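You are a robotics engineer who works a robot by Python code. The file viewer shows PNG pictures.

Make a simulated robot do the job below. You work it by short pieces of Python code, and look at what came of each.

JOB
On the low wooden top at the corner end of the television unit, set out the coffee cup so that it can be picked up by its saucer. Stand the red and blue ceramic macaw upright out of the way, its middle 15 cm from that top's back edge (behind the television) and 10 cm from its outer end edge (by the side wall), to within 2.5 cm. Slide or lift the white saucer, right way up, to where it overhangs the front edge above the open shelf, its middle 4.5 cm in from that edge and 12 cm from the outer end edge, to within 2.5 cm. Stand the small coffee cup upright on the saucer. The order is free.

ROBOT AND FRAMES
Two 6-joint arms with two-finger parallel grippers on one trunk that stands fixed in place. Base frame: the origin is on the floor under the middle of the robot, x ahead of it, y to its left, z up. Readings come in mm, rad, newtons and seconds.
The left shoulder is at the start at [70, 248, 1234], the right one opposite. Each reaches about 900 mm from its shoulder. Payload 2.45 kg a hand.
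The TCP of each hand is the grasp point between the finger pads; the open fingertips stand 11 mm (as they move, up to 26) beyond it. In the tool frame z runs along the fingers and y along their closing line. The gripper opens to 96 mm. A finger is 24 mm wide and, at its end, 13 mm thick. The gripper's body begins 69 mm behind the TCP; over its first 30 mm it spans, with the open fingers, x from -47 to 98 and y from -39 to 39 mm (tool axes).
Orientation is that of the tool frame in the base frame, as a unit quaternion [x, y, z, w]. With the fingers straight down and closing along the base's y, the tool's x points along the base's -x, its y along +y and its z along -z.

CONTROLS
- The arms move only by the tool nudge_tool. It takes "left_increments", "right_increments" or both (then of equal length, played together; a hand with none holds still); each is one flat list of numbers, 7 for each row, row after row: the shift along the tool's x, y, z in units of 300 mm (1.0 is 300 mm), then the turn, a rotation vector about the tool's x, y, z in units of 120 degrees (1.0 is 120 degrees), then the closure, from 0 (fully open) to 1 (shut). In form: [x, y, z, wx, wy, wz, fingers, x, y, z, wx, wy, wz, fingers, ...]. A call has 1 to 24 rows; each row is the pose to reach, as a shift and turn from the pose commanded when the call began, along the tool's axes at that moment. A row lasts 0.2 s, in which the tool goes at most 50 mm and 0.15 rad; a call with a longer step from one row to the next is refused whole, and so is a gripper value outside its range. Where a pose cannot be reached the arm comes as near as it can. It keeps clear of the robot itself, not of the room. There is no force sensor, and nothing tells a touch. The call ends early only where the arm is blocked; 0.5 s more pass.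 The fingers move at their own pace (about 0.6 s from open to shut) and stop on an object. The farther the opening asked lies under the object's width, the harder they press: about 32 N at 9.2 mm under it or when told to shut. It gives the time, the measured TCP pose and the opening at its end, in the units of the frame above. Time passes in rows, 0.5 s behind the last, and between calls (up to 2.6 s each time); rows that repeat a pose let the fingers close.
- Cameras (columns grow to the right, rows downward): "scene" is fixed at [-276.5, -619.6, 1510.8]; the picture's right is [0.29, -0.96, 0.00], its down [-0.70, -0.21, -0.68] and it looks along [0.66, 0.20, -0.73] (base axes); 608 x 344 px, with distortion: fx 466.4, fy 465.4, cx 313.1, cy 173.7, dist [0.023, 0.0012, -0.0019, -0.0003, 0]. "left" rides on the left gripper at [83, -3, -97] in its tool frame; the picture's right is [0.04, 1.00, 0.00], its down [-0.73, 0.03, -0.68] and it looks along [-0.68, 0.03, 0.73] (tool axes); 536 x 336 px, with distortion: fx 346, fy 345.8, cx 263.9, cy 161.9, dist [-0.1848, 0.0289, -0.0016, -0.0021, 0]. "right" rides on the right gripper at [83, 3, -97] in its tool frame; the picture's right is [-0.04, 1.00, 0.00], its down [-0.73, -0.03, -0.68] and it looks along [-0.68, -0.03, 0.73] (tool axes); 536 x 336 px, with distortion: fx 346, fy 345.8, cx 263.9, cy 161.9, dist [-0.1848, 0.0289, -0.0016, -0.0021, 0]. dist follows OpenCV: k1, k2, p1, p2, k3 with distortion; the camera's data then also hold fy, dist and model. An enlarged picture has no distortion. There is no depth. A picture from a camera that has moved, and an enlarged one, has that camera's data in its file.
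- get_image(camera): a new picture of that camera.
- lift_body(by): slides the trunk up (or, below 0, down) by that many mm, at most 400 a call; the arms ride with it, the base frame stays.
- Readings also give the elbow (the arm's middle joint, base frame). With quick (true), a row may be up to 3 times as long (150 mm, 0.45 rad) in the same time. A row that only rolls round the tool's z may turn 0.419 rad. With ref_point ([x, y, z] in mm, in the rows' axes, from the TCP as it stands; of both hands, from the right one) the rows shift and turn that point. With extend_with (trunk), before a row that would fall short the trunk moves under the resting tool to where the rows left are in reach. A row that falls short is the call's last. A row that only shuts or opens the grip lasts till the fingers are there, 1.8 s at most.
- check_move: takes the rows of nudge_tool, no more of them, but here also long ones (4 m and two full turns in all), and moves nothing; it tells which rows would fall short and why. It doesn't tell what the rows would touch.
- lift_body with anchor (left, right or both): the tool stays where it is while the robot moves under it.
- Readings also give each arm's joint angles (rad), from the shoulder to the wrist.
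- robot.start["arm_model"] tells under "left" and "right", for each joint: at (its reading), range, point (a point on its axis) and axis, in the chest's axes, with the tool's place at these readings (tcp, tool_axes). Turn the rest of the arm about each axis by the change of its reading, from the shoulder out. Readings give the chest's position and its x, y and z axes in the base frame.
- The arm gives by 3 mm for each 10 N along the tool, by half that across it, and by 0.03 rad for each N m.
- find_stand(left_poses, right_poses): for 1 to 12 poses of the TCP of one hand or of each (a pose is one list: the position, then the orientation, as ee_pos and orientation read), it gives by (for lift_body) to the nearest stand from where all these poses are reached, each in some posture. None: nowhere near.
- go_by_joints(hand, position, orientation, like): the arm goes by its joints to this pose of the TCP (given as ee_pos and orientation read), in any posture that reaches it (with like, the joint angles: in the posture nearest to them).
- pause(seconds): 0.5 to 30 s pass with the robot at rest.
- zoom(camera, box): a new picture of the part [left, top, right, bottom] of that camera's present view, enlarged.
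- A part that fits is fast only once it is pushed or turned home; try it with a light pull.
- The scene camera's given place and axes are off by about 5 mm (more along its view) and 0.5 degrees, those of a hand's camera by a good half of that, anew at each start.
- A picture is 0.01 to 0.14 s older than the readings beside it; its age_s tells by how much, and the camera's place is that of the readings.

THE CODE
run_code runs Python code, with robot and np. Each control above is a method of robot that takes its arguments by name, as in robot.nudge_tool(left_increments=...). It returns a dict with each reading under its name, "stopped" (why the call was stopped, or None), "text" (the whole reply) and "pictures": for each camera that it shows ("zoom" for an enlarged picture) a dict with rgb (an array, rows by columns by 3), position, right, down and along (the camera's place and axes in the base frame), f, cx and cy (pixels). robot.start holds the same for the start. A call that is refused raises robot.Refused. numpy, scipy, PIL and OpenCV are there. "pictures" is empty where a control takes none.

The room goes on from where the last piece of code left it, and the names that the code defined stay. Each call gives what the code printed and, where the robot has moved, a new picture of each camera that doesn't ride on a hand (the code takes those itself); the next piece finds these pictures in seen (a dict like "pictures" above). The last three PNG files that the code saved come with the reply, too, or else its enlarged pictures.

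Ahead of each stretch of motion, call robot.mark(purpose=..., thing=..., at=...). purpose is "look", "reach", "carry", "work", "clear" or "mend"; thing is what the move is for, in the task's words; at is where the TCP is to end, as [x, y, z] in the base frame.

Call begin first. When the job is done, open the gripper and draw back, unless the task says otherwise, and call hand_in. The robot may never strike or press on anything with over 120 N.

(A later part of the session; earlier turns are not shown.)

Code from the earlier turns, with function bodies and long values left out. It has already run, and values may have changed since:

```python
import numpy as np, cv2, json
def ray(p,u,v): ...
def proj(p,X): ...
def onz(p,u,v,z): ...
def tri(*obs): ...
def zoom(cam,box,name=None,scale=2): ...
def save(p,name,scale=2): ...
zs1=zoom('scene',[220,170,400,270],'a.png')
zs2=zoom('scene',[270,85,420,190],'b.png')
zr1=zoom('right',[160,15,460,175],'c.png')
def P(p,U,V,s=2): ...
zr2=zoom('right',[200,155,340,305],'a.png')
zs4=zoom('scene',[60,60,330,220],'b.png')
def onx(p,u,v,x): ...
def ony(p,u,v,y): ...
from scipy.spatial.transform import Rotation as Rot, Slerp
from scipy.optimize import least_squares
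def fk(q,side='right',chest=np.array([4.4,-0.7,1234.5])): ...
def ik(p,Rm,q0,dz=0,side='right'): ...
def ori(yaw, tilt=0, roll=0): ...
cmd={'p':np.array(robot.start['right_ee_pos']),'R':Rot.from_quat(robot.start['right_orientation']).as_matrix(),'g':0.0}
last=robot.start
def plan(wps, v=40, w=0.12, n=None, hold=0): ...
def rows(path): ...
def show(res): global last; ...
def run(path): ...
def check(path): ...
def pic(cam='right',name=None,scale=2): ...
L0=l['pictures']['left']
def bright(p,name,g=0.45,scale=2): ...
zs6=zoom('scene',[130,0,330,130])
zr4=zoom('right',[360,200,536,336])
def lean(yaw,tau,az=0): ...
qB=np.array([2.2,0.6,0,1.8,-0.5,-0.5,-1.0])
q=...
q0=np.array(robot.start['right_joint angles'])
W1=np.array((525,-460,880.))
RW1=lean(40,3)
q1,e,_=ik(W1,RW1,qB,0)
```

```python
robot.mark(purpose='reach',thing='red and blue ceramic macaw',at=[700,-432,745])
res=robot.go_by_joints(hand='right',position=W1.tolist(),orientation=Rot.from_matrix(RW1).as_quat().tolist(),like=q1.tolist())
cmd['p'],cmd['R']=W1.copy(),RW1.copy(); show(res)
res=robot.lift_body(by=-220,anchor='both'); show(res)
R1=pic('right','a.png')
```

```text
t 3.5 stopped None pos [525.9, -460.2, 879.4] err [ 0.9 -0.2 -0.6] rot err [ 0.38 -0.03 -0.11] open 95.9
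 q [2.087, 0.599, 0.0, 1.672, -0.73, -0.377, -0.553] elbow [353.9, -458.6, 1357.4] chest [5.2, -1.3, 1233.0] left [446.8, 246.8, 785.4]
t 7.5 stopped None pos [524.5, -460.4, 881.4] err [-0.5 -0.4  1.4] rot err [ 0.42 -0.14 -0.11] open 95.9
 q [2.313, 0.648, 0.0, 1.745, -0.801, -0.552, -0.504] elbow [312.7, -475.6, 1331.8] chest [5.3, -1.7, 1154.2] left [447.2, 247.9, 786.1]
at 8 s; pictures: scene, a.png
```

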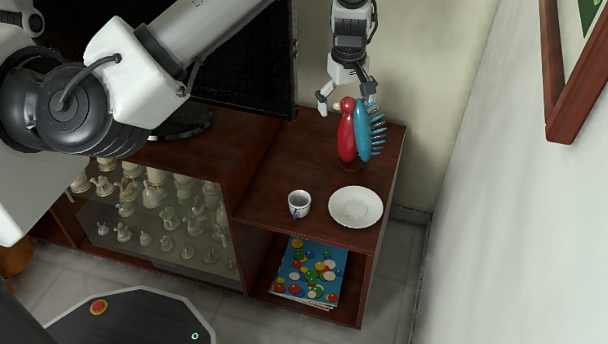

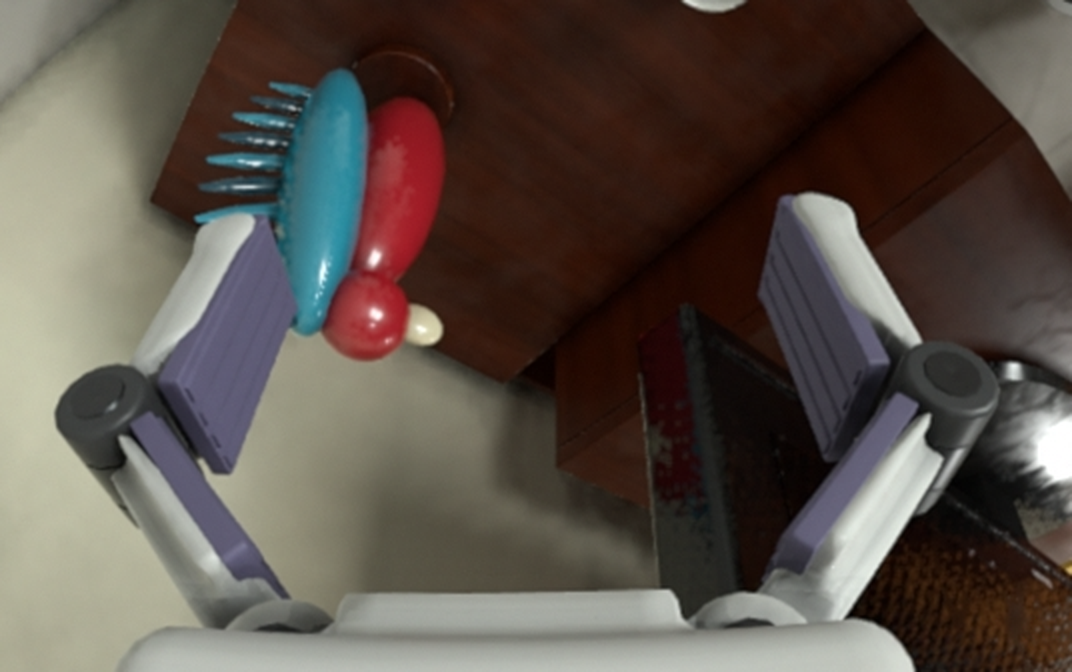

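```python
print(res['text'])
za=zoom('right',[70,10,250,190],'a.png')
zb=zoom('scene',[290,80,420,185],'b.png')
zc=zoom('right',[220,120,400,300]); bright(zc,'c.png')
```

```text
t: 7.5
left_ee_pos: [447.2, 247.9, 786.1]
left_orientation: [0.001, 1.0, 0.001, 0.0]
left_opening: 95.8
left_joint angles: [2.073, 0.002, 0.0, 2.08, 0.04, 0.009, -0.044]
left_elbow: [414.4, 247.4, 1307.3]
right_ee_pos: [524.5, -460.4, 881.4]
right_orientation: [-0.341, 0.94, -0.006, 0.027]
right_opening: 95.9
right_joint angles: [2.313, 0.648, 0.0, 1.745, -0.801, -0.552, -0.504]
right_elbow: [312.7, -475.6, 1331.8]
right hand out of reach, approached as far as the arm can: row 1
trunk travel left (down, up): [-637.0, 203.0]
chest position: [5.3, -1.7, 1154.2]
chest axes: [[1.0, 0.0, -0.004], [0.0, 1.0, 0.0011], [0.004, -0.0011, 1.0]]
at 8 s; pictures: a.png, b.png, c.png
```

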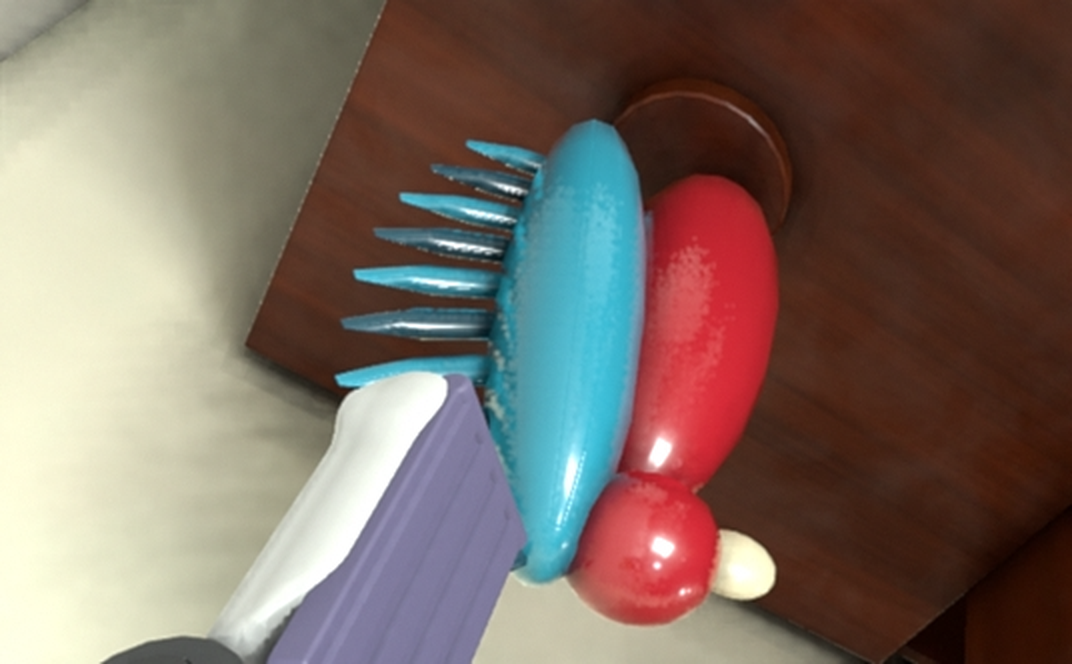

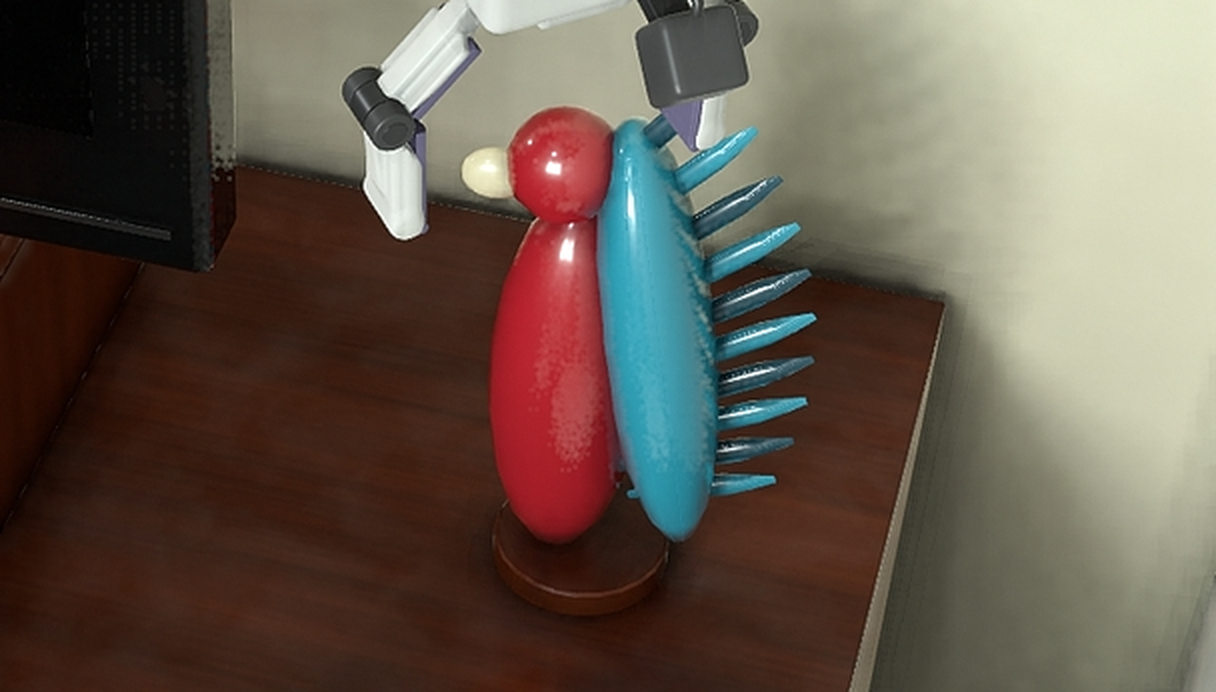

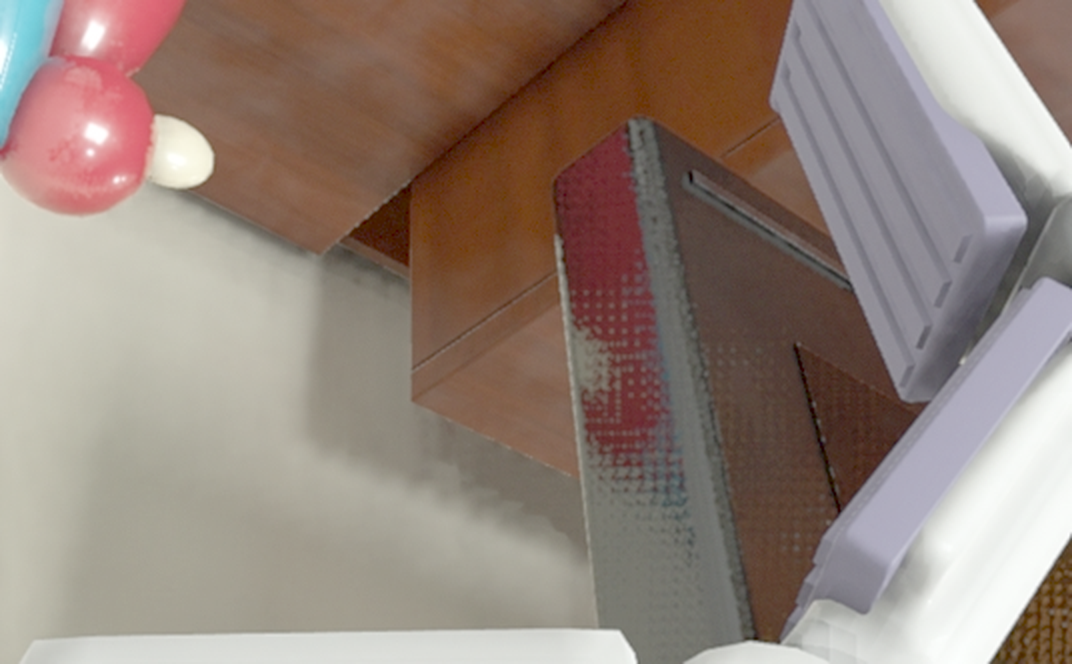

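```python
print('back outer',tri(P(zr2,319,397),P(za,246,344)), tri(P(zr2,319,397),P(za,246,344),P(zb,945,301)))
print('back inner',tri(P(zr2,1034,379),P(zc,320,253)))
print('head',tri(P(zr2,625,572),P(za,644,549)),tri(P(zr2,625,572),P(za,644,549),P(zb,564,165)))
print('beak',tri(P(zr2,710,554),P(za,738,565)),tri(P(zr2,710,554),P(za,738,565),P(zb,492,173)))
print('wingtop',tri(P(za,545,565),P(zb,630,130)))
print('wingbot',tri(P(za,596,124),P(zb,678,538),P(zr2,449,153)))
fa=[(468,145),(432,168),(400,198),(375,233),(354,275),(342,324),(336,380)]
fb=[(775,479),(794,441),(807,401),(813,360),(816,318),(809,273),(799,227)]
fr=[(360,236),(343,281),(331,332),(326,382),(326,435),(333,492),(347,551)]
for a,b,c in zip(fa,fb,fr): print('f',tri(P(za,*a),P(zr2,*c)),tri(P(za,*a),P(zb,*b),P(zr2,*c)))
print('top feathers',[onx(*P(zb,*q),703) for q in [(779,179),(756,129),(700,90)]])
print('TV corner',tri(P(zc,640,120),P(zr4,235,177)),tri(P(zc,640,120),P(zb,203,270),P(zr4,235,177)),'back',tri(P(zc,554,182),P(zr4,211,235)))
print('TV up',onx(*P(zc,725,630),600))
H=tri(P(zr2,625,572),P(za,644,549))[0]
print('head dia',np.linalg.norm(H-za['position'])*np.linalg.norm(ray(*P(za,644,473))[1]-ray(*P(za,644,626))[1]), np.linalg.norm(H-zb['position'])*np.linalg.norm(ray(*P(zb,564,107))[1]-ray(*P(zb,564,223))[1]))
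print(robot.find_stand(right_poses=[[700,-432,745]+Rot.from_matrix(lean(90,25)).as_quat().tolist(),[785,-460,745]+Rot.from_matrix(lean(90,25)).as_quat().tolist(),[605,-545,515]+Rot.from_matrix(ori(-31,10)).as_quat().tolist()])['text'])
```

```text
back outer (array([ 925.03, -581.57,  506.83]), [1.2, 1.2]) (array([ 915.51, -579.51,  512.74]), [1.1, 3.0, 3.0])
back inner (array([ 930.9 , -191.25,  500.98]), [2.7, 2.7])
head (array([ 711.93, -429.09,  719.01]), [1.2, 1.2]) (array([ 707.9 , -427.65,  720.22]), [1.5, 3.5, 4.6])
beak (array([ 700.28, -401.5 ,  718.66]), [2.0, 2.0]) (array([ 698.05, -399.83,  718.15]), [2.6, 3.8, 5.0])
wingtop (array([ 776.4 , -440.44,  685.78]), [3.0, 3.0])
wingbot (array([ 699.17, -493.46,  532.17]), [4.8, 5.8, 3.2])
f (array([ 722.05, -532.3 ,  561.38]), [1.0, 1.0]) (array([ 718.02, -530.29,  562.38]), [3.8, 5.7, 2.1])
f (array([ 724.26, -538.05,  583.34]), [1.0, 1.0]) (array([ 718.86, -535.85,  585.91]), [3.9, 5.3, 1.6])
f (array([ 724.21, -540.86,  608.85]), [1.1, 1.1]) (array([ 717.95, -538.64,  611.77]), [4.1, 5.4, 1.6])
f (array([ 724.48, -540.91,  632.23]), [1.2, 1.2]) (array([ 716.9 , -538.52,  636.2 ]), [4.3, 5.2, 1.2])
f (array([ 725.04, -538.97,  655.44]), [1.3, 1.3]) (array([ 716.86, -536.71,  659.54]), [4.3, 5.0, 1.3])
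f (array([ 723.08, -533.91,  680.46]), [1.4, 1.4]) (array([ 713.21, -531.46,  685.64]), [4.6, 4.9, 1.0])
f (array([ 722.02, -526.92,  704.1 ]), [1.6, 1.6]) (array([ 711.44, -524.65,  709.5 ]), [4.5, 4.5, 1.1])
top feathers [array([ 703.  , -512.26,  733.75]), array([ 703.  , -500.61,  756.19]), array([ 703.  , -476.78,  770.09])]
TV corner (array([ 594.32, -313.27,  730.64]), [1.2, 1.2]) (array([ 596.87, -308.53,  725.76]), [1.7, 4.7, 4.1]) back (array([ 626.58, -315.12,  732.19]), [1.3, 1.3])
TV up [ 600.   -310.24  869.9 ]
head dia 47.67048367101776 47.23681738547441
by: None
at 8 s; pictures: scene
```

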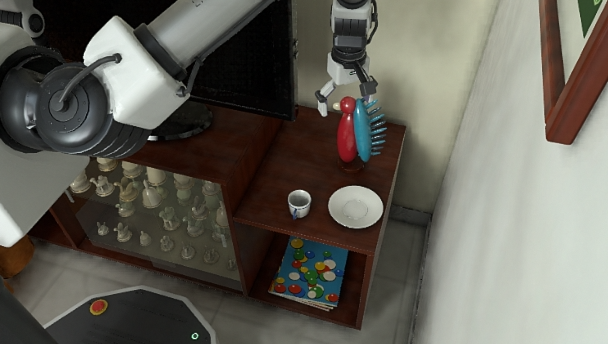

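```python
def pose(p,Rm): return [float(x) for x in p]+Rot.from_matrix(Rm).as_quat().tolist()
def fs(*a): return robot.find_stand(right_poses=[pose(*x) for x in a])['text'].replace('\n',' ')
for nm,x in [('g25',((711,-429,719),lean(90,25))),('g30',((711,-429,719),lean(90,30))),('p25',((775,-455,719),lean(90,25))),('p30',((775,-455,719),lean(90,30))),('p35',((775,-455,719),lean(90,35))),('p25b',((760,-455,719),lean(90,25))),('s10',((605,-545,515),ori(-31,10))),('s25',((605,-545,515),ori(-31,25))),('cup',((500,-352,535),ori(0,0))),('cup2',((465,-461,545),ori(0,0))),('here',(W1,RW1))]:
    print(nm,fs(x))
```

```text
g25 by: -200.0
g30 by: -200.0
p25 by: -200.0
p30 by: -200.0
p35 by: -200.0
p25b by: -200.0
s10 by: -400.0
s25 by: -300.0
cup by: -100.0
cup2 by: -100.0
here by: 0.0
at 8 s; pictures: scene
```

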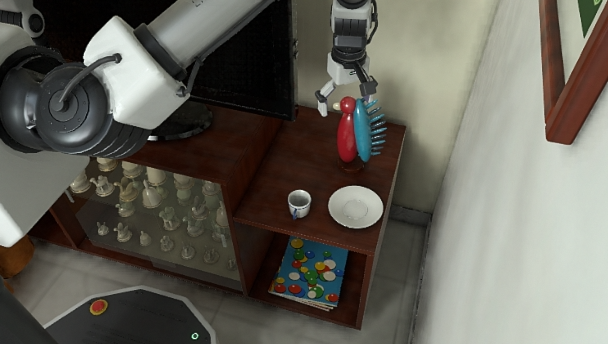

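```python
qn=np.array(last['right_joint angles'])
pts,T=fk(qn,chest=np.array(last['chest position'])); print(pts[-1],last['right_ee_pos'],pts[3])
def chk(wps): print(robot.check_move(right_increments=rows(wps))['text'])
for nm,x in [('pre',((660,-430,830),lean(90,25),0)),('g25',((711,-429,719),lean(90,25),0)),('cup',((500,-352,535),ori(0,0),0)),('cuphi',((500,-352,600),ori(0,0),0)),('s10',((605,-545,515),ori(-31,10),0))]:
    print(nm, ik(np.array(x[0]),x[1],qn,-80)[:2]); chk([(np.array(x[0]),x[1],0)])
```

```text
[ 523.08 -460.04  887.76] [524.5, -460.4, 881.4] [ 312.61 -474.67 1335.71]
pre (array([ 2.  ,  0.43,  0.  ,  1.47,  0.01, -0.1 , -2.01]), np.float64(9.468835887889623e-12))
every row is in reach
g25 (array([ 1.62,  0.32,  0.  ,  1.  , -2.59,  0.24,  0.73]), np.float64(8.708338119408261e-13))
every row is in reach
cup (array([ 1.34,  0.2 ,  0.  ,  1.19, -2.86,  0.17,  2.67]), np.float64(0.19269552476304264))
every row is in reach
cuphi (array([ 1.53,  0.23,  0.  ,  1.42,  0.08, -0.12, -0.31]), np.float64(3.334799552636478e-13))
every row is in reach
s10 (array([ 0.93,  0.39,  0.  ,  0.18,  0.33, -0.56, -0.01]), np.float64(27.71056260336578))
right hand would fall short: row 1 (row 1: the arm is stretched; short by 38.0 mm and 0.122 rad; the last pose is in reach with the trunk moved by -150.0 mm; with extend_with the robot looks for a place from which the rows are in reach)
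at 8 s; pictures: scene
```

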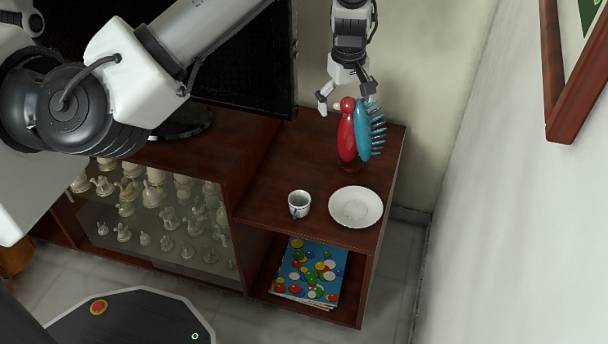

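```python
res=robot.lift_body(by=-170,anchor='both'); show(res); print([x for x in res['text'].split('\n') if 'reach' in x or 'left_j' in x or 'left_el' in x])
RG=lean(92,25)
H=np.array([711,-429,719.])
pre=H-RG[:,2]*85
path=plan([((610,-445,860),lean(70,15),0.05),(pre,RG,0.12)]); check(path)
```

```text
t 9.8 stopped None pos [525.1, -461.3, 882.5] err [ 0.1 -1.3  2.5] rot err [ 0.34 -0.29  0.03] open 95.9
 q [2.36, 0.653, 0.0, 1.754, -0.801, -0.59, -0.506] elbow [304.3, -476.9, 1328.5] chest [3.4, -0.9, 1137.2] left [445.5, 248.0, 788.0]
['left_joint angles: [2.122, 0.002, 0.0, 2.103, -0.003, -0.016, 0.002]', 'left_elbow: [406.1, 249.6, 1307.8]', 'right hand out of reach, approached as far as the arm can: row 1']
11 rows: every row is in reach
at 10 s; pictures: scene
```

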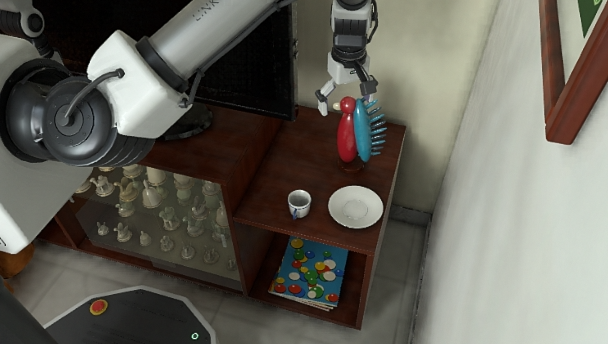

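```python
hi=pre+np.array([-8,0,105])
path=plan([(hi,RG,0.12)]); 
res=run(path)
R2=pic('right','a.png')
print(proj(R2,H)*2)
```

```text
t 12.6 stopped None pos [666.5, -429.1, 905.8] err [-0.58 -0.1   4.76] rot err [ 0.4  -0.06 -0.17] open 84.7
 q [2.231, 0.452, 0.0, 1.546, -0.393, -0.239, -1.66] elbow [355.9, -411.9, 1320.0] chest [4.5, -0.1, 1136.8] left [445.5, 248.0, 787.7]
[[627.18  -5.76]]
at 13 s; pictures: scene, a.png
```

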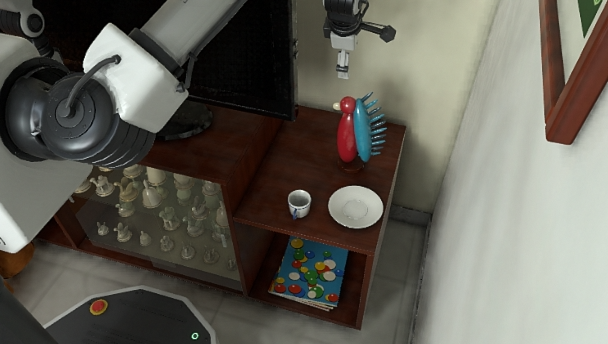

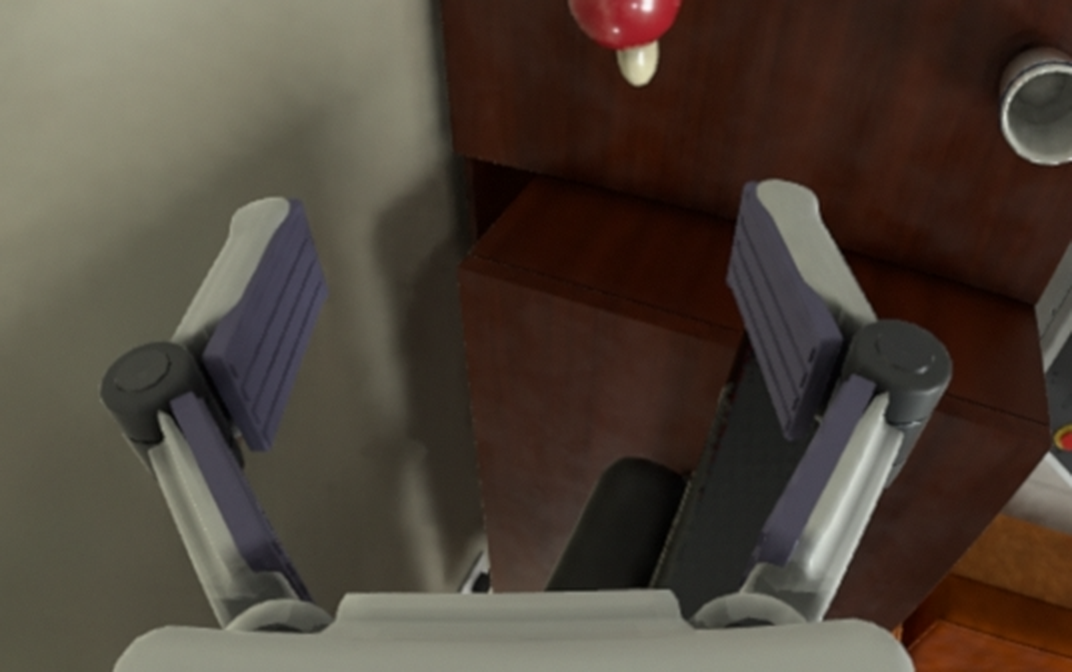

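```python
zd=zoom('right',[200,0,380,110]); bright(zd,'a.png',0.6)
ze=zoom('right',[400,10,536,220]); bright(ze,'b.png',0.6)
zf=zoom('scene',[310,75,410,180],'c.png')
```

```text
at 13 s; pictures: a.png, b.png, c.png
```

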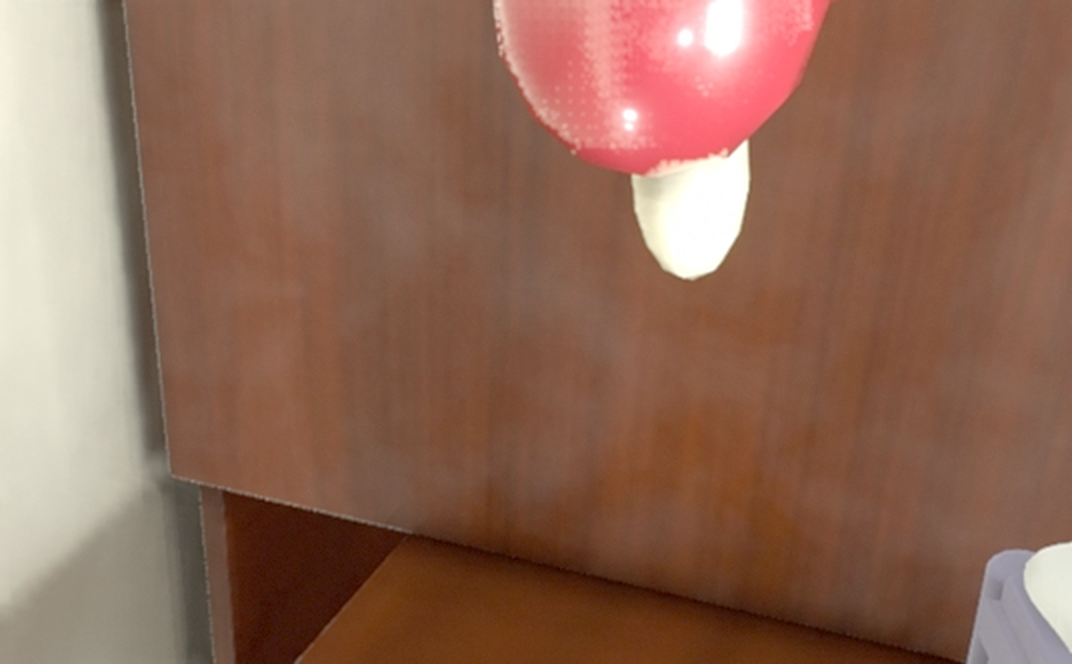

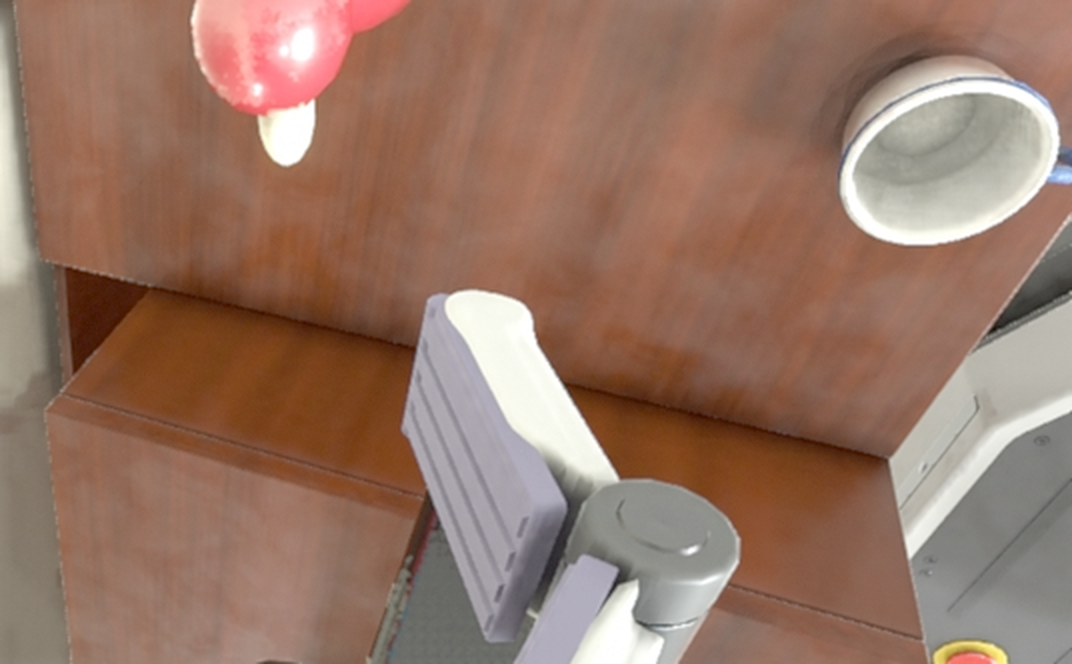

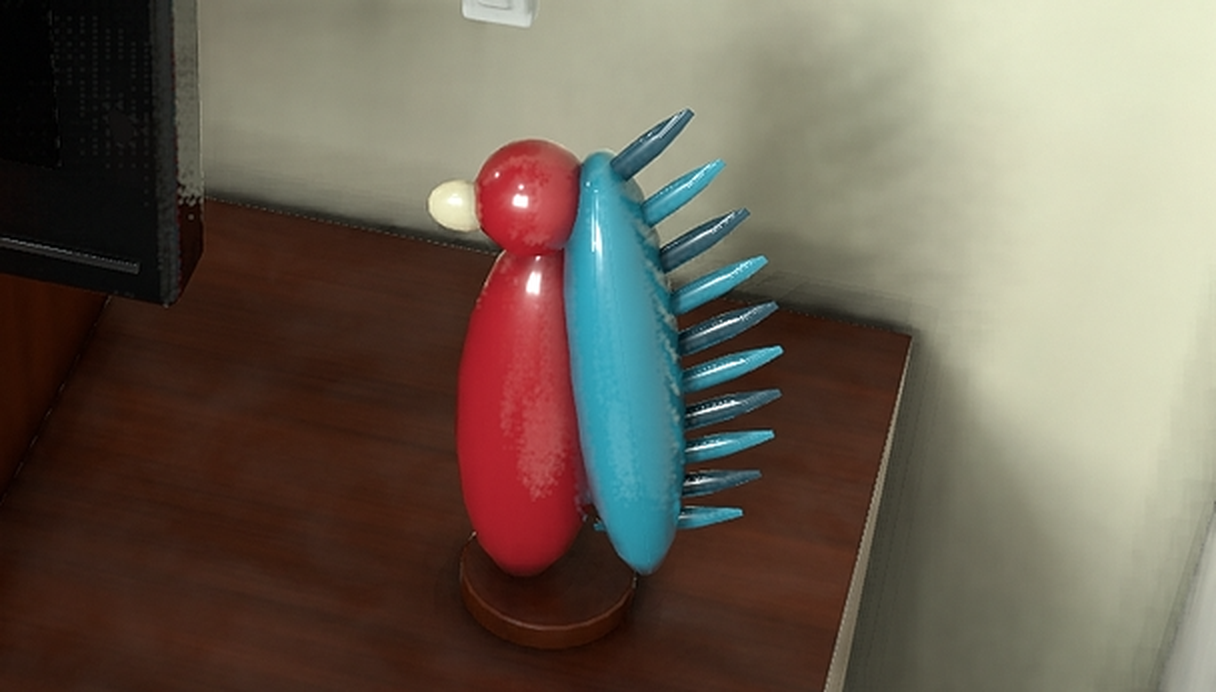

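```python
OBS={
'FO':[('s',zs1,1042,565),('h',zr1,50,152)],
'FI':[('s',zs1,90,326),('h',zr1,1016,110),('h',ze,889,459),('h',R1,926,32)],
'BO':[('s',zs2,1010,269),('s',zf,913,333),('h',zr2,319,397),('h',za,246,344)],
'BI':[('h',zr2,1034,379),('h',zc,320,253),('h',zd,171,476)],
'head':[('s',zf,531,197),('h',zr2,625,572),('h',za,644,549),('h',ze,271,38)],
'cup':[('s',zs1,536,201),('h',zr1,600,351),('h',ze,947,166)],
'ring':[('s',zs1,915,272),('h',zr1,264,396)],
'TV':[('h',zc,640,120),('s',zb,203,270),('h',zr4,235,177)],
}
for i,(a,b,c) in enumerate(zip(fa,fb,fr)): OBS['f%d'%i]=[('h',za,*a),('s',zb,*b),('h',zr2,*c)]
def corr(p,d):
    B=np.array([p['right'],p['down'],p['along']]).T
    B2=B@Rot.from_rotvec(np.radians(d[3:6])).as_matrix()
    q=dict(p); q['position']=np.array(p['position'])+B@d[:3]; q['right'],q['down'],q['along']=B2.T
    return q
def BA(OBS,flat=('FO','FI','BO','BI')):
    names=list(OBS); X0=np.array([tri(*[P(*o[1:]) for o in OBS[n]])[0] for n in names])
    def f(x,rep=False):
        ds={'s':x[:6],'h':x[6:12]}; X=x[12:].reshape(-1,3); r=[x[:6]/[5,5,8,.5,.5,.5],x[6:12]/[3,3,3,.3,.3,.3]]
        for n,Xi in zip(names,X):
            for c,p,U,V in OBS[n]:
                o,d=ray(corr(p,ds[c]),(U+.5)/2-.5,(V+.5)/2-.5); v=Xi-o; e=np.cross(d,v)
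                r.append(e/(0.5+0.0015*np.linalg.norm(v)*(1 if c=='h' else 0.4)))
                if rep: print(n,c,round(np.linalg.norm(e),1),end='; ')
        zz=np.array([X[names.index(n),2] for n in flat]); r.append((zz-zz.mean())/1.5)
        return np.concatenate(r)
    s=least_squares(f,np.r_[np.zeros(12),X0.ravel()]); f(s.x,True); print()
    return s.x[:6],s.x[6:12],dict(zip(names,s.x[12:].reshape(-1,3)))
DS,DH,PT=BA(OBS); print(DS,DH)
for k,v in PT.items(): print(k,v)
```

```text
FO s 0.3; FO h 0.3; FI s 0.6; FI h 1.1; FI h 0.6; FI h 1.8; BO s 0.7; BO s 1.3; BO h 1.2; BO h 2.2; BI h 1.1; BI h 2.5; BI h 1.5; head s 1.2; head h 0.8; head h 1.4; head h 1.5; cup s 0.7; cup h 0.6; cup h 1.2; ring s 0.1; ring h 0.1; TV h 0.7; TV s 0.8; TV h 0.5; f0 h 0.1; f0 s 0.5; f0 h 0.5; f1 h 0.0; f1 s 0.1; f1 h 0.2; f2 h 0.1; f2 s 0.5; f2 h 0.5; f3 h 0.2; f3 s 0.4; f3 h 0.5; f4 h 0.2; f4 s 0.6; f4 h 0.8; f5 h 0.4; f5 s 0.5; f5 h 0.7; f6 h 0.5; f6 s 0.4; f6 h 1.0; 
[ 1.87 -3.96  5.04  0.13  0.24 -0.22] [ 2.48  2.05  1.38 -0.1  -0.29 -0.08]
FO [ 421.97 -581.9   501.11]
FI [ 422.69 -190.15  501.09]
BO [ 937.71 -583.11  501.66]
BI [ 937.45 -190.67  500.63]
head [ 709.22 -428.06  724.49]
cup [ 490.   -359.54  559.99]
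ring [ 537.51 -504.42  512.42]
TV [ 595.13 -312.74  732.75]
f0 [ 722.65 -531.6   564.54]
f1 [ 724.25 -537.13  587.27]
f2 [ 724.33 -539.92  612.15]
f3 [ 724.09 -539.8   635.87]
f4 [ 724.96 -537.97  658.5 ]
f5 [ 722.16 -532.66  684.02]
f6 [ 721.13 -525.74  707.45]
at 13 s; pictures: none, as the robot has not moved
```

```python
def sync():
    cmd['p']=np.array(last['right_ee_pos'],float)
res=robot.lift_body(by=-120,anchor='left'); show(res); print([x for x in res['text'].split('\n') if 'reach' in x or 'left_j' in x or 'left_el' in x])
sync()
R3=pic('right','a.png')
print(proj(corr(R3,DH),PT['head'])*2)
```

```text
t 15.1 stopped None pos [665.0, -429.6, 786.6] err [  -2.08   -0.6  -114.44] rot err [ 0.42 -0.24 -0.25] open 84.7
 q [2.232, 0.452, 0.0, 1.545, -0.391, -0.243, -1.662] elbow [354.4, -412.4, 1200.5] chest [5.0, 0.3, 1016.8] left [445.9, 248.5, 788.4]
['left_joint angles: [2.463, 0.002, 0.0, 2.192, -0.007, -0.269, 0.005]', 'left_elbow: [329.0, 251.0, 1288.3]']
[[471.05 108.53]]
at 15 s; pictures: scene, a.png
```

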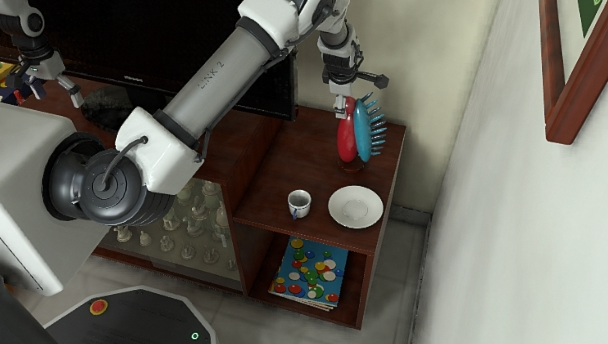

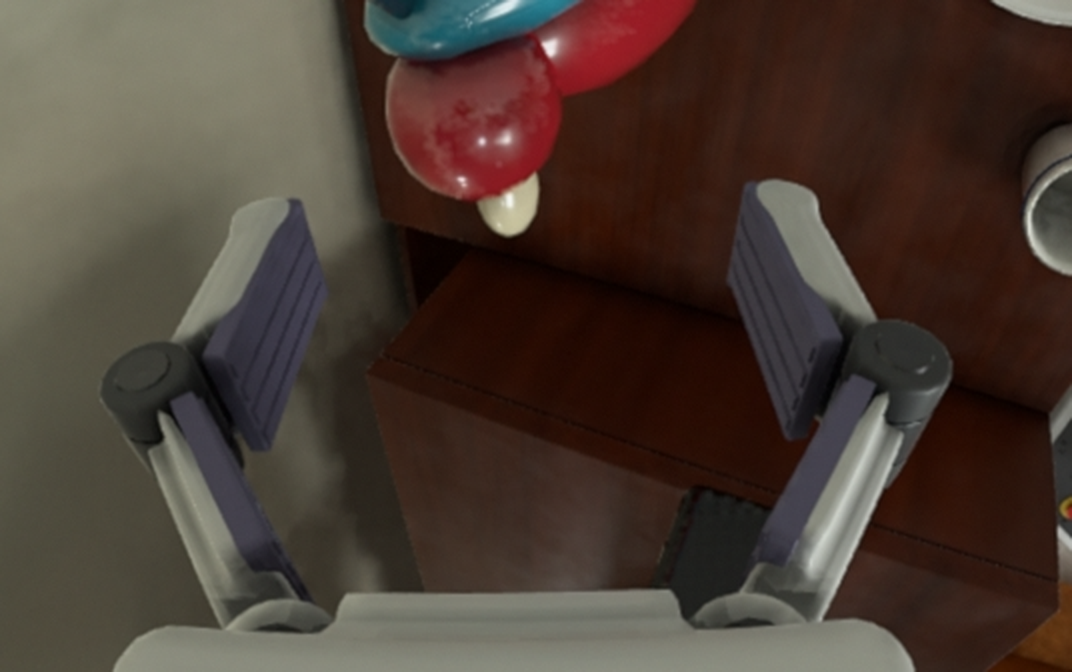

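```python
OBS['head'].append(('h',R3,474,113)); OBS['BI'].append(('h',R3,382,219)); OBS['FI'].append(('h',R3,1051,412))
DS,DH,PT=BA(OBS); print(DS,DH); print({k:PT[k] for k in ('FO','FI','BO','BI','head','cup','ring')})
H=PT['head'].copy()
G=H-RG[:,2]*9
path=plan([(H-RG[:,2]*45,RG,0.12),(G,RG,0.12)],v=20)
res=run(path)
R4=pic('right','a.png'); zg=zoom('scene',[310,75,410,180],'b.png')
```

```text
FO s 0.2; FO h 0.2; FI s 0.4; FI h 0.6; FI h 0.8; FI h 2.3; FI h 1.8; BO s 0.7; BO s 1.3; BO h 1.2; BO h 2.2; BI h 1.1; BI h 2.4; BI h 2.3; BI h 1.2; head s 1.2; head h 1.0; head h 1.7; head h 1.3; head h 0.6; cup s 0.7; cup h 0.6; cup h 1.1; ring s 0.1; ring h 0.2; TV h 0.7; TV s 0.8; TV h 0.6; f0 h 0.1; f0 s 0.5; f0 h 0.5; f1 h 0.0; f1 s 0.1; f1 h 0.1; f2 h 0.1; f2 s 0.5; f2 h 0.5; f3 h 0.2; f3 s 0.4; f3 h 0.4; f4 h 0.2; f4 s 0.5; f4 h 0.7; f5 h 0.4; f5 s 0.5; f5 h 0.7; f6 h 0.5; f6 s 0.3; f6 h 1.0; 
[ 1.73 -3.82  6.16  0.12  0.25 -0.15] [ 2.44  1.22  1.44 -0.12 -0.3   0.04]
{'FO': array([ 420.92, -581.49,  501.59]), 'FI': array([ 422.17, -190.79,  501.6 ]), 'BO': array([ 935.39, -583.37,  502.23]), 'BI': array([ 935.84, -191.55,  501.38]), 'head': array([ 708.73, -428.28,  724.16]), 'cup': array([ 489.83, -359.46,  559.47]), 'ring': array([ 536.95, -504.34,  512.04])}
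t 16.9 stopped None pos [705.9, -426.8, 732.9] err [0.98 1.48 0.58] rot err [ 0.4  -0.06 -0.17] open 84.7
 q [2.032, 0.38, 0.0, 1.33, -0.012, -0.258, -1.969] elbow [396.0, -388.5, 1143.9] chest [5.3, 0.4, 1016.8] left [445.9, 248.5, 787.9]
at 17 s; pictures: scene, a.png, b.png
```

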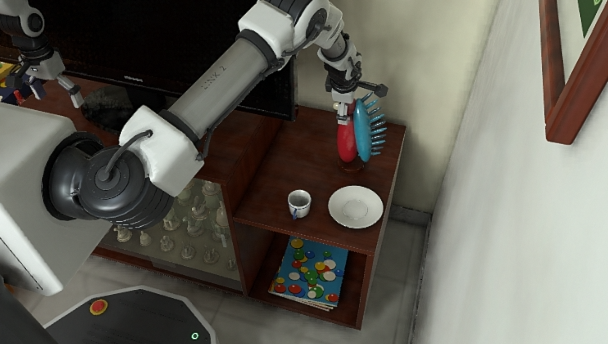

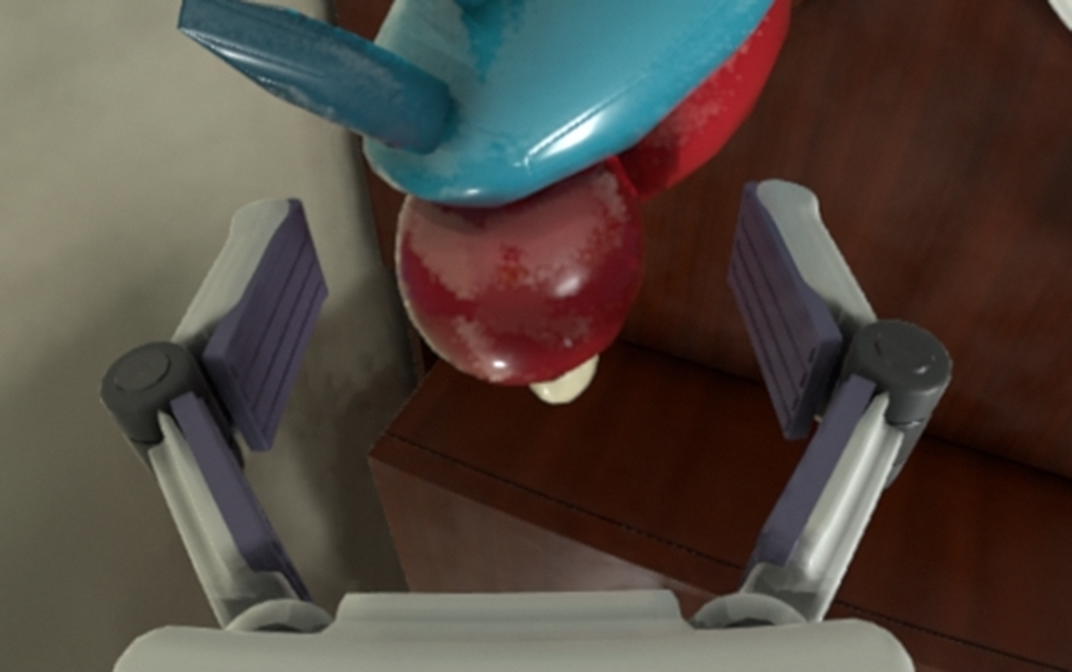

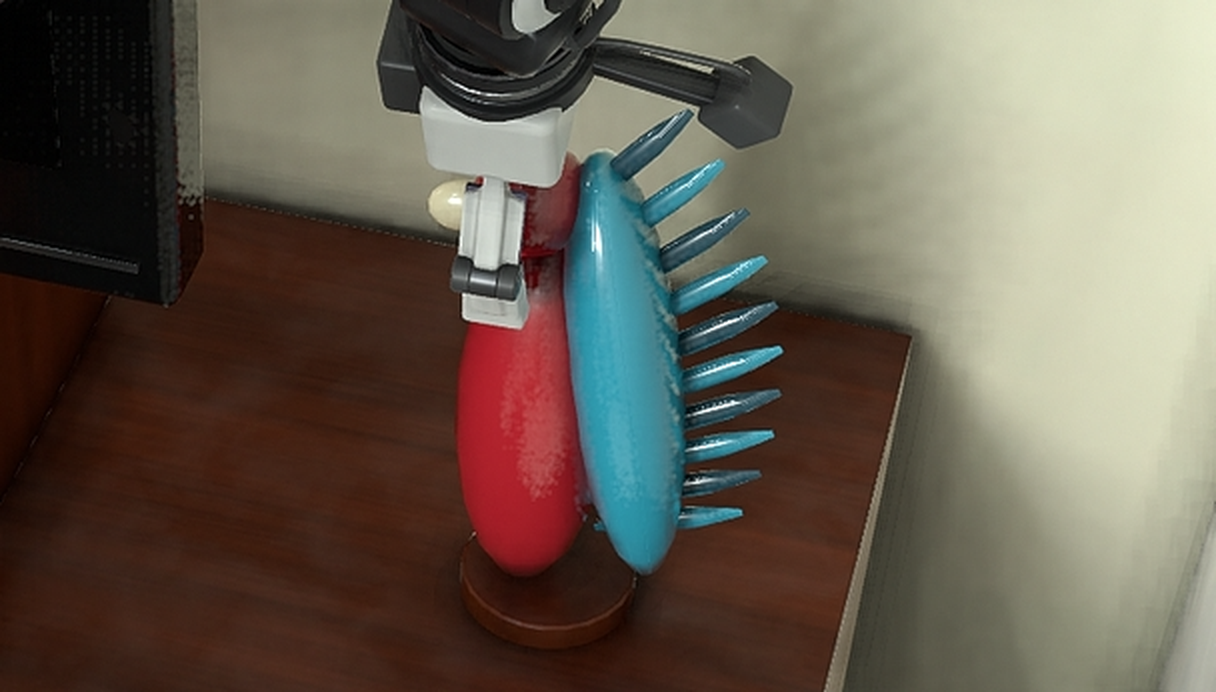

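```python
sync()
p0=cmd['p'].copy()
res=run([(p0,RG,0.35),(p0,RG,0.5),(p0,RG,1.0)])
R5=pic('right','a.png'); zh=zoom('scene',[310,75,410,180],'b.png')
```

```text
t 18.6 stopped None pos [705.0, -427.5, 732.3] err [-0.9 -0.7 -0.6] rot err [ 0.4  -0.06 -0.17] open 45.2
 q [2.032, 0.382, 0.0, 1.33, -0.017, -0.26, -1.965] elbow [394.8, -389.4, 1141.9] chest [5.1, 0.3, 1016.8] left [445.8, 248.5, 787.8]
at 19 s; pictures: scene, a.png, b.png
```

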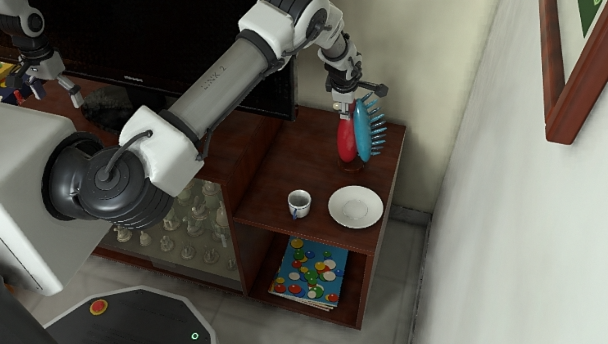

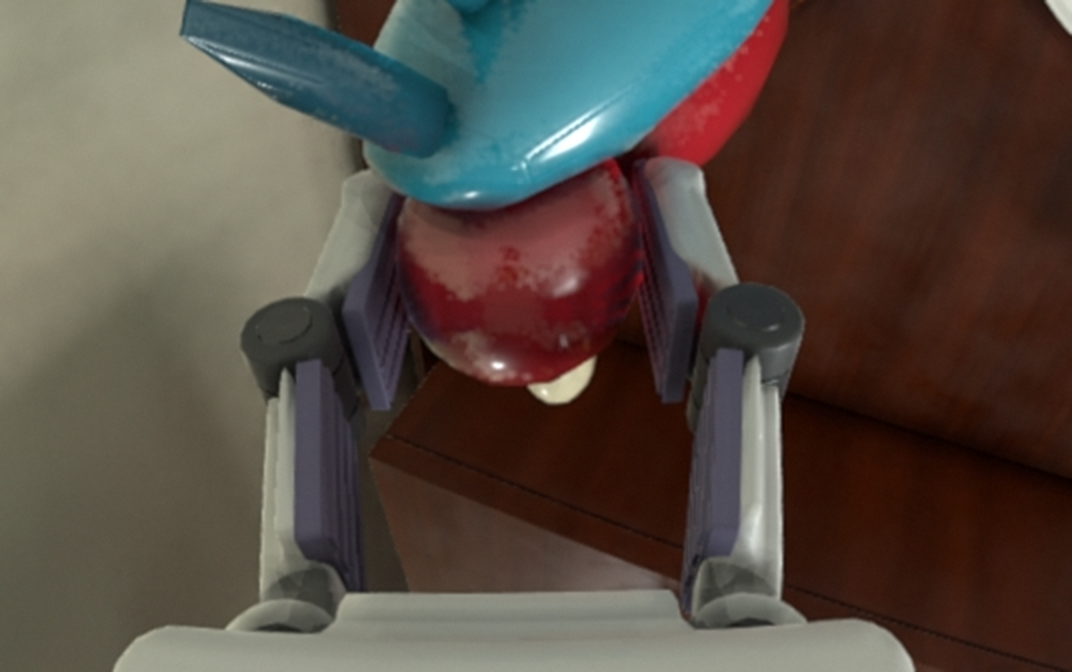

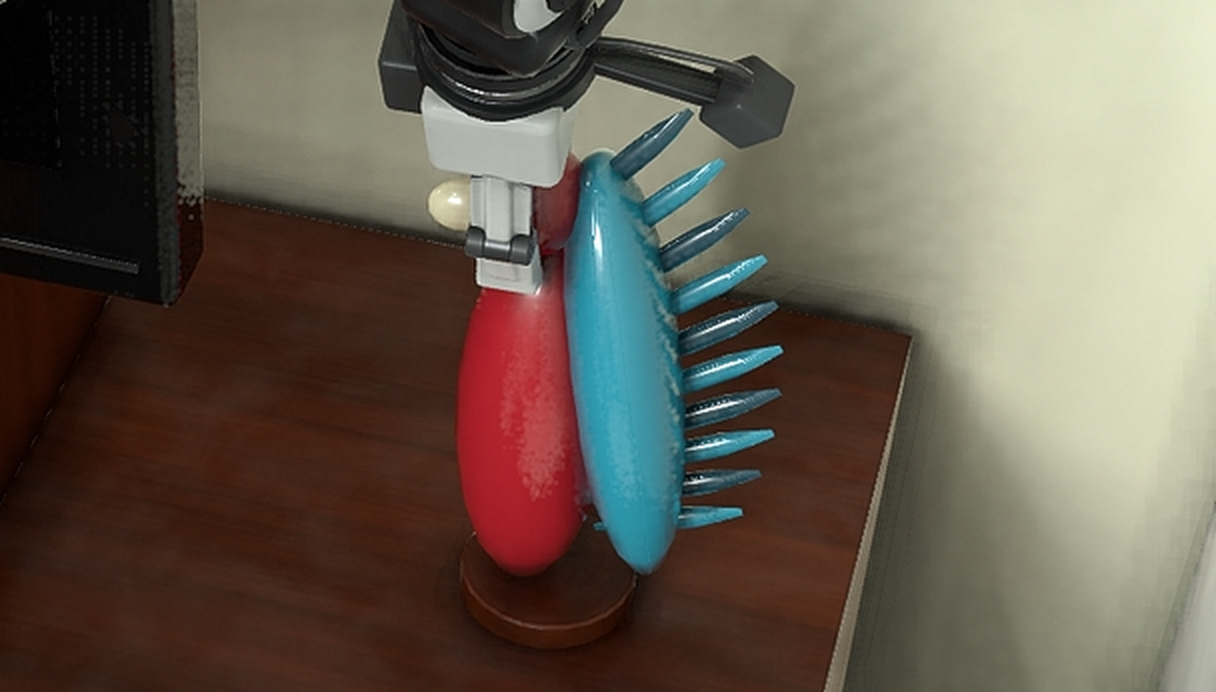

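```python
def C(p): return corr(p,DS if p['position'][0]<-200 else DH)
def circ(p,pix,z):
    Q=np.array([onz(*P(C(p),*q),z)[:2] for q in pix])
    A=np.c_[2*Q,np.ones(len(Q))]; s=np.linalg.lstsq(A,(Q**2).sum(1),rcond=None)[0]
    return s[:2],np.sqrt(s[2]+s[:2]@s[:2])
ZT=501.5
print('base',circ(zf,[(461,565),(468,592),(500,619),(548,627),(600,616),(630,592),(472,537)],513),circ(zr2,[(457,125),(470,92),(510,70),(550,65),(600,75),(632,105),(640,130),(470,160)],513),circ(za,[(622,120),(655,97),(700,93),(750,118),(783,165),(786,205)],513))
print('beak tip',tri(P(C(zf),428,204),P(C(za),775,572),P(C(zd),692,278)))
GP=np.array([705.0,-427.5,732.3])
PL=GP+np.array([73,-26,0])
robot.mark(purpose='carry',thing='red and blue ceramic macaw',at=PL.tolist())
cmd['p']=p0.copy()
path=plan([(p0+[2,-1,18],RG,1),(p0+[37,-13,24],RG,1),(p0+[73,-26,16],RG,1)],v=12); check(path)
```

```text
base (array([ 712.95, -448.45]), np.float64(39.16796090691041)) (array([ 714.68, -451.29]), np.float64(40.50896695719302)) (array([ 709.63, -450.33]), np.float64(38.377168278153775))
beak tip (array([ 702.84, -387.36,  714.56]), [1.5, 2.2, 1.0])
11 rows: every row is in reach
at 19 s; pictures: scene
```

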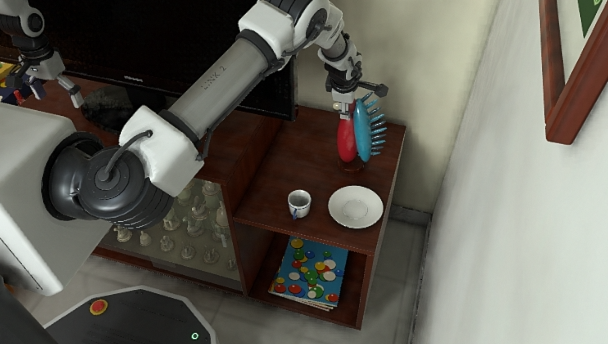

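```python
res=run(path)
R6=pic('right','a.png'); zi=zoom('scene',[310,60,420,175],'b.png')
```

```text
t 21.2 stopped None pos [779.1, -452.3, 745.5] err [ 0.2  0.5 -3.4] rot err [ 0.58 -0.23 -0.21] open 45.2
 q [1.843, 0.344, 0.0, 0.836, 0.119, -0.576, -2.037] elbow [417.8, -376.7, 1079.4] chest [5.0, -2.7, 1016.3] left [446.6, 247.7, 788.9]
at 21 s; pictures: scene, a.png, b.png
```

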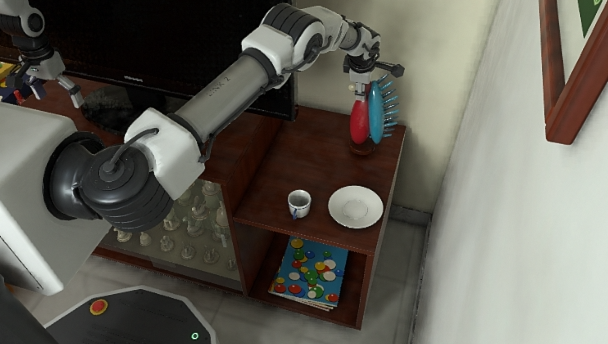

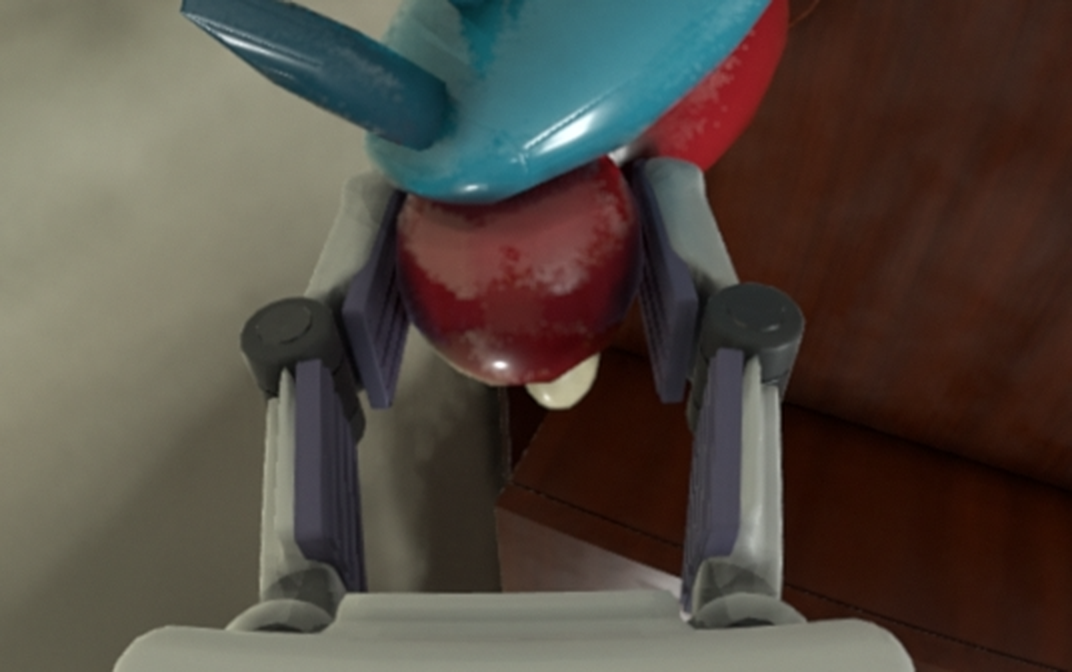

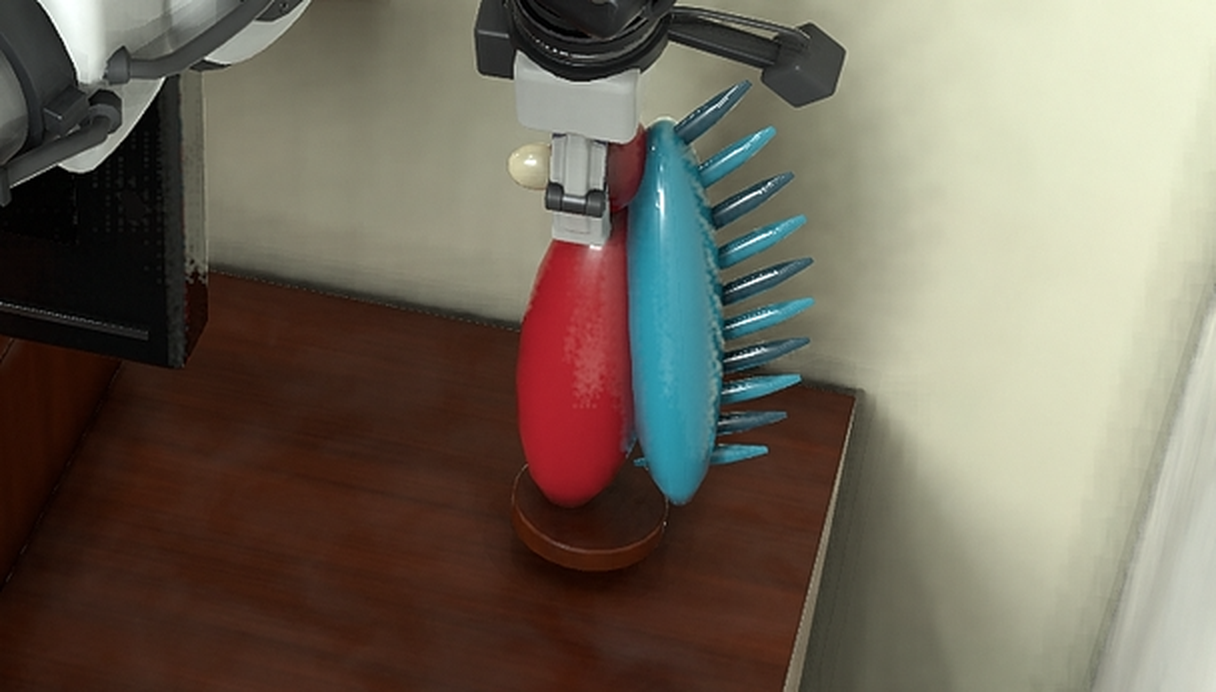

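```python
print('base',circ(zi,[(513,500),(520,525),(550,544),(592,551),(635,543),(660,525),(667,505),(524,467)],525.5))
print('top feather',onx(*P(C(zi),748,83),716+74),onx(*P(C(zf),690,112),716))
print('low feather',onx(*P(C(zi),767,450),722+74),onx(*P(C(zf),742,512),722))
```

```text
base (array([ 788.13, -464.79]), np.float64(39.835158174626145))
top feather [ 790.   -514.96  788.11] [ 716.   -488.6   775.66]
low feather [ 796.   -549.82  574.38] [ 722.   -531.84  563.25]
at 21 s; pictures: none, as the robot has not moved
```

```python
path=plan([((777.5,-463.5,741),RG,1),((777.5,-463,736.5),RG,1),((778,-454.5,732.3),RG,1)],v=5)
print(len(path)); res=run(path)
R7=pic('right','a.png'); zi=zoom('scene',[310,60,420,175],'b.png')
```

```text
8
t 23.2 stopped None pos [777.3, -454.7, 731.8] err [-0.7 -0.2 -0.5] rot err [-0.27 -0.07 -0.15] open 45.2
 q [1.81, 0.342, 0.0, 0.815, 0.119, -0.564, -2.042] elbow [421.2, -374.4, 1068.2] chest [5.2, -0.3, 1016.2] left [446.4, 248.1, 788.7]
at 23 s; pictures: scene, a.png, b.png
```

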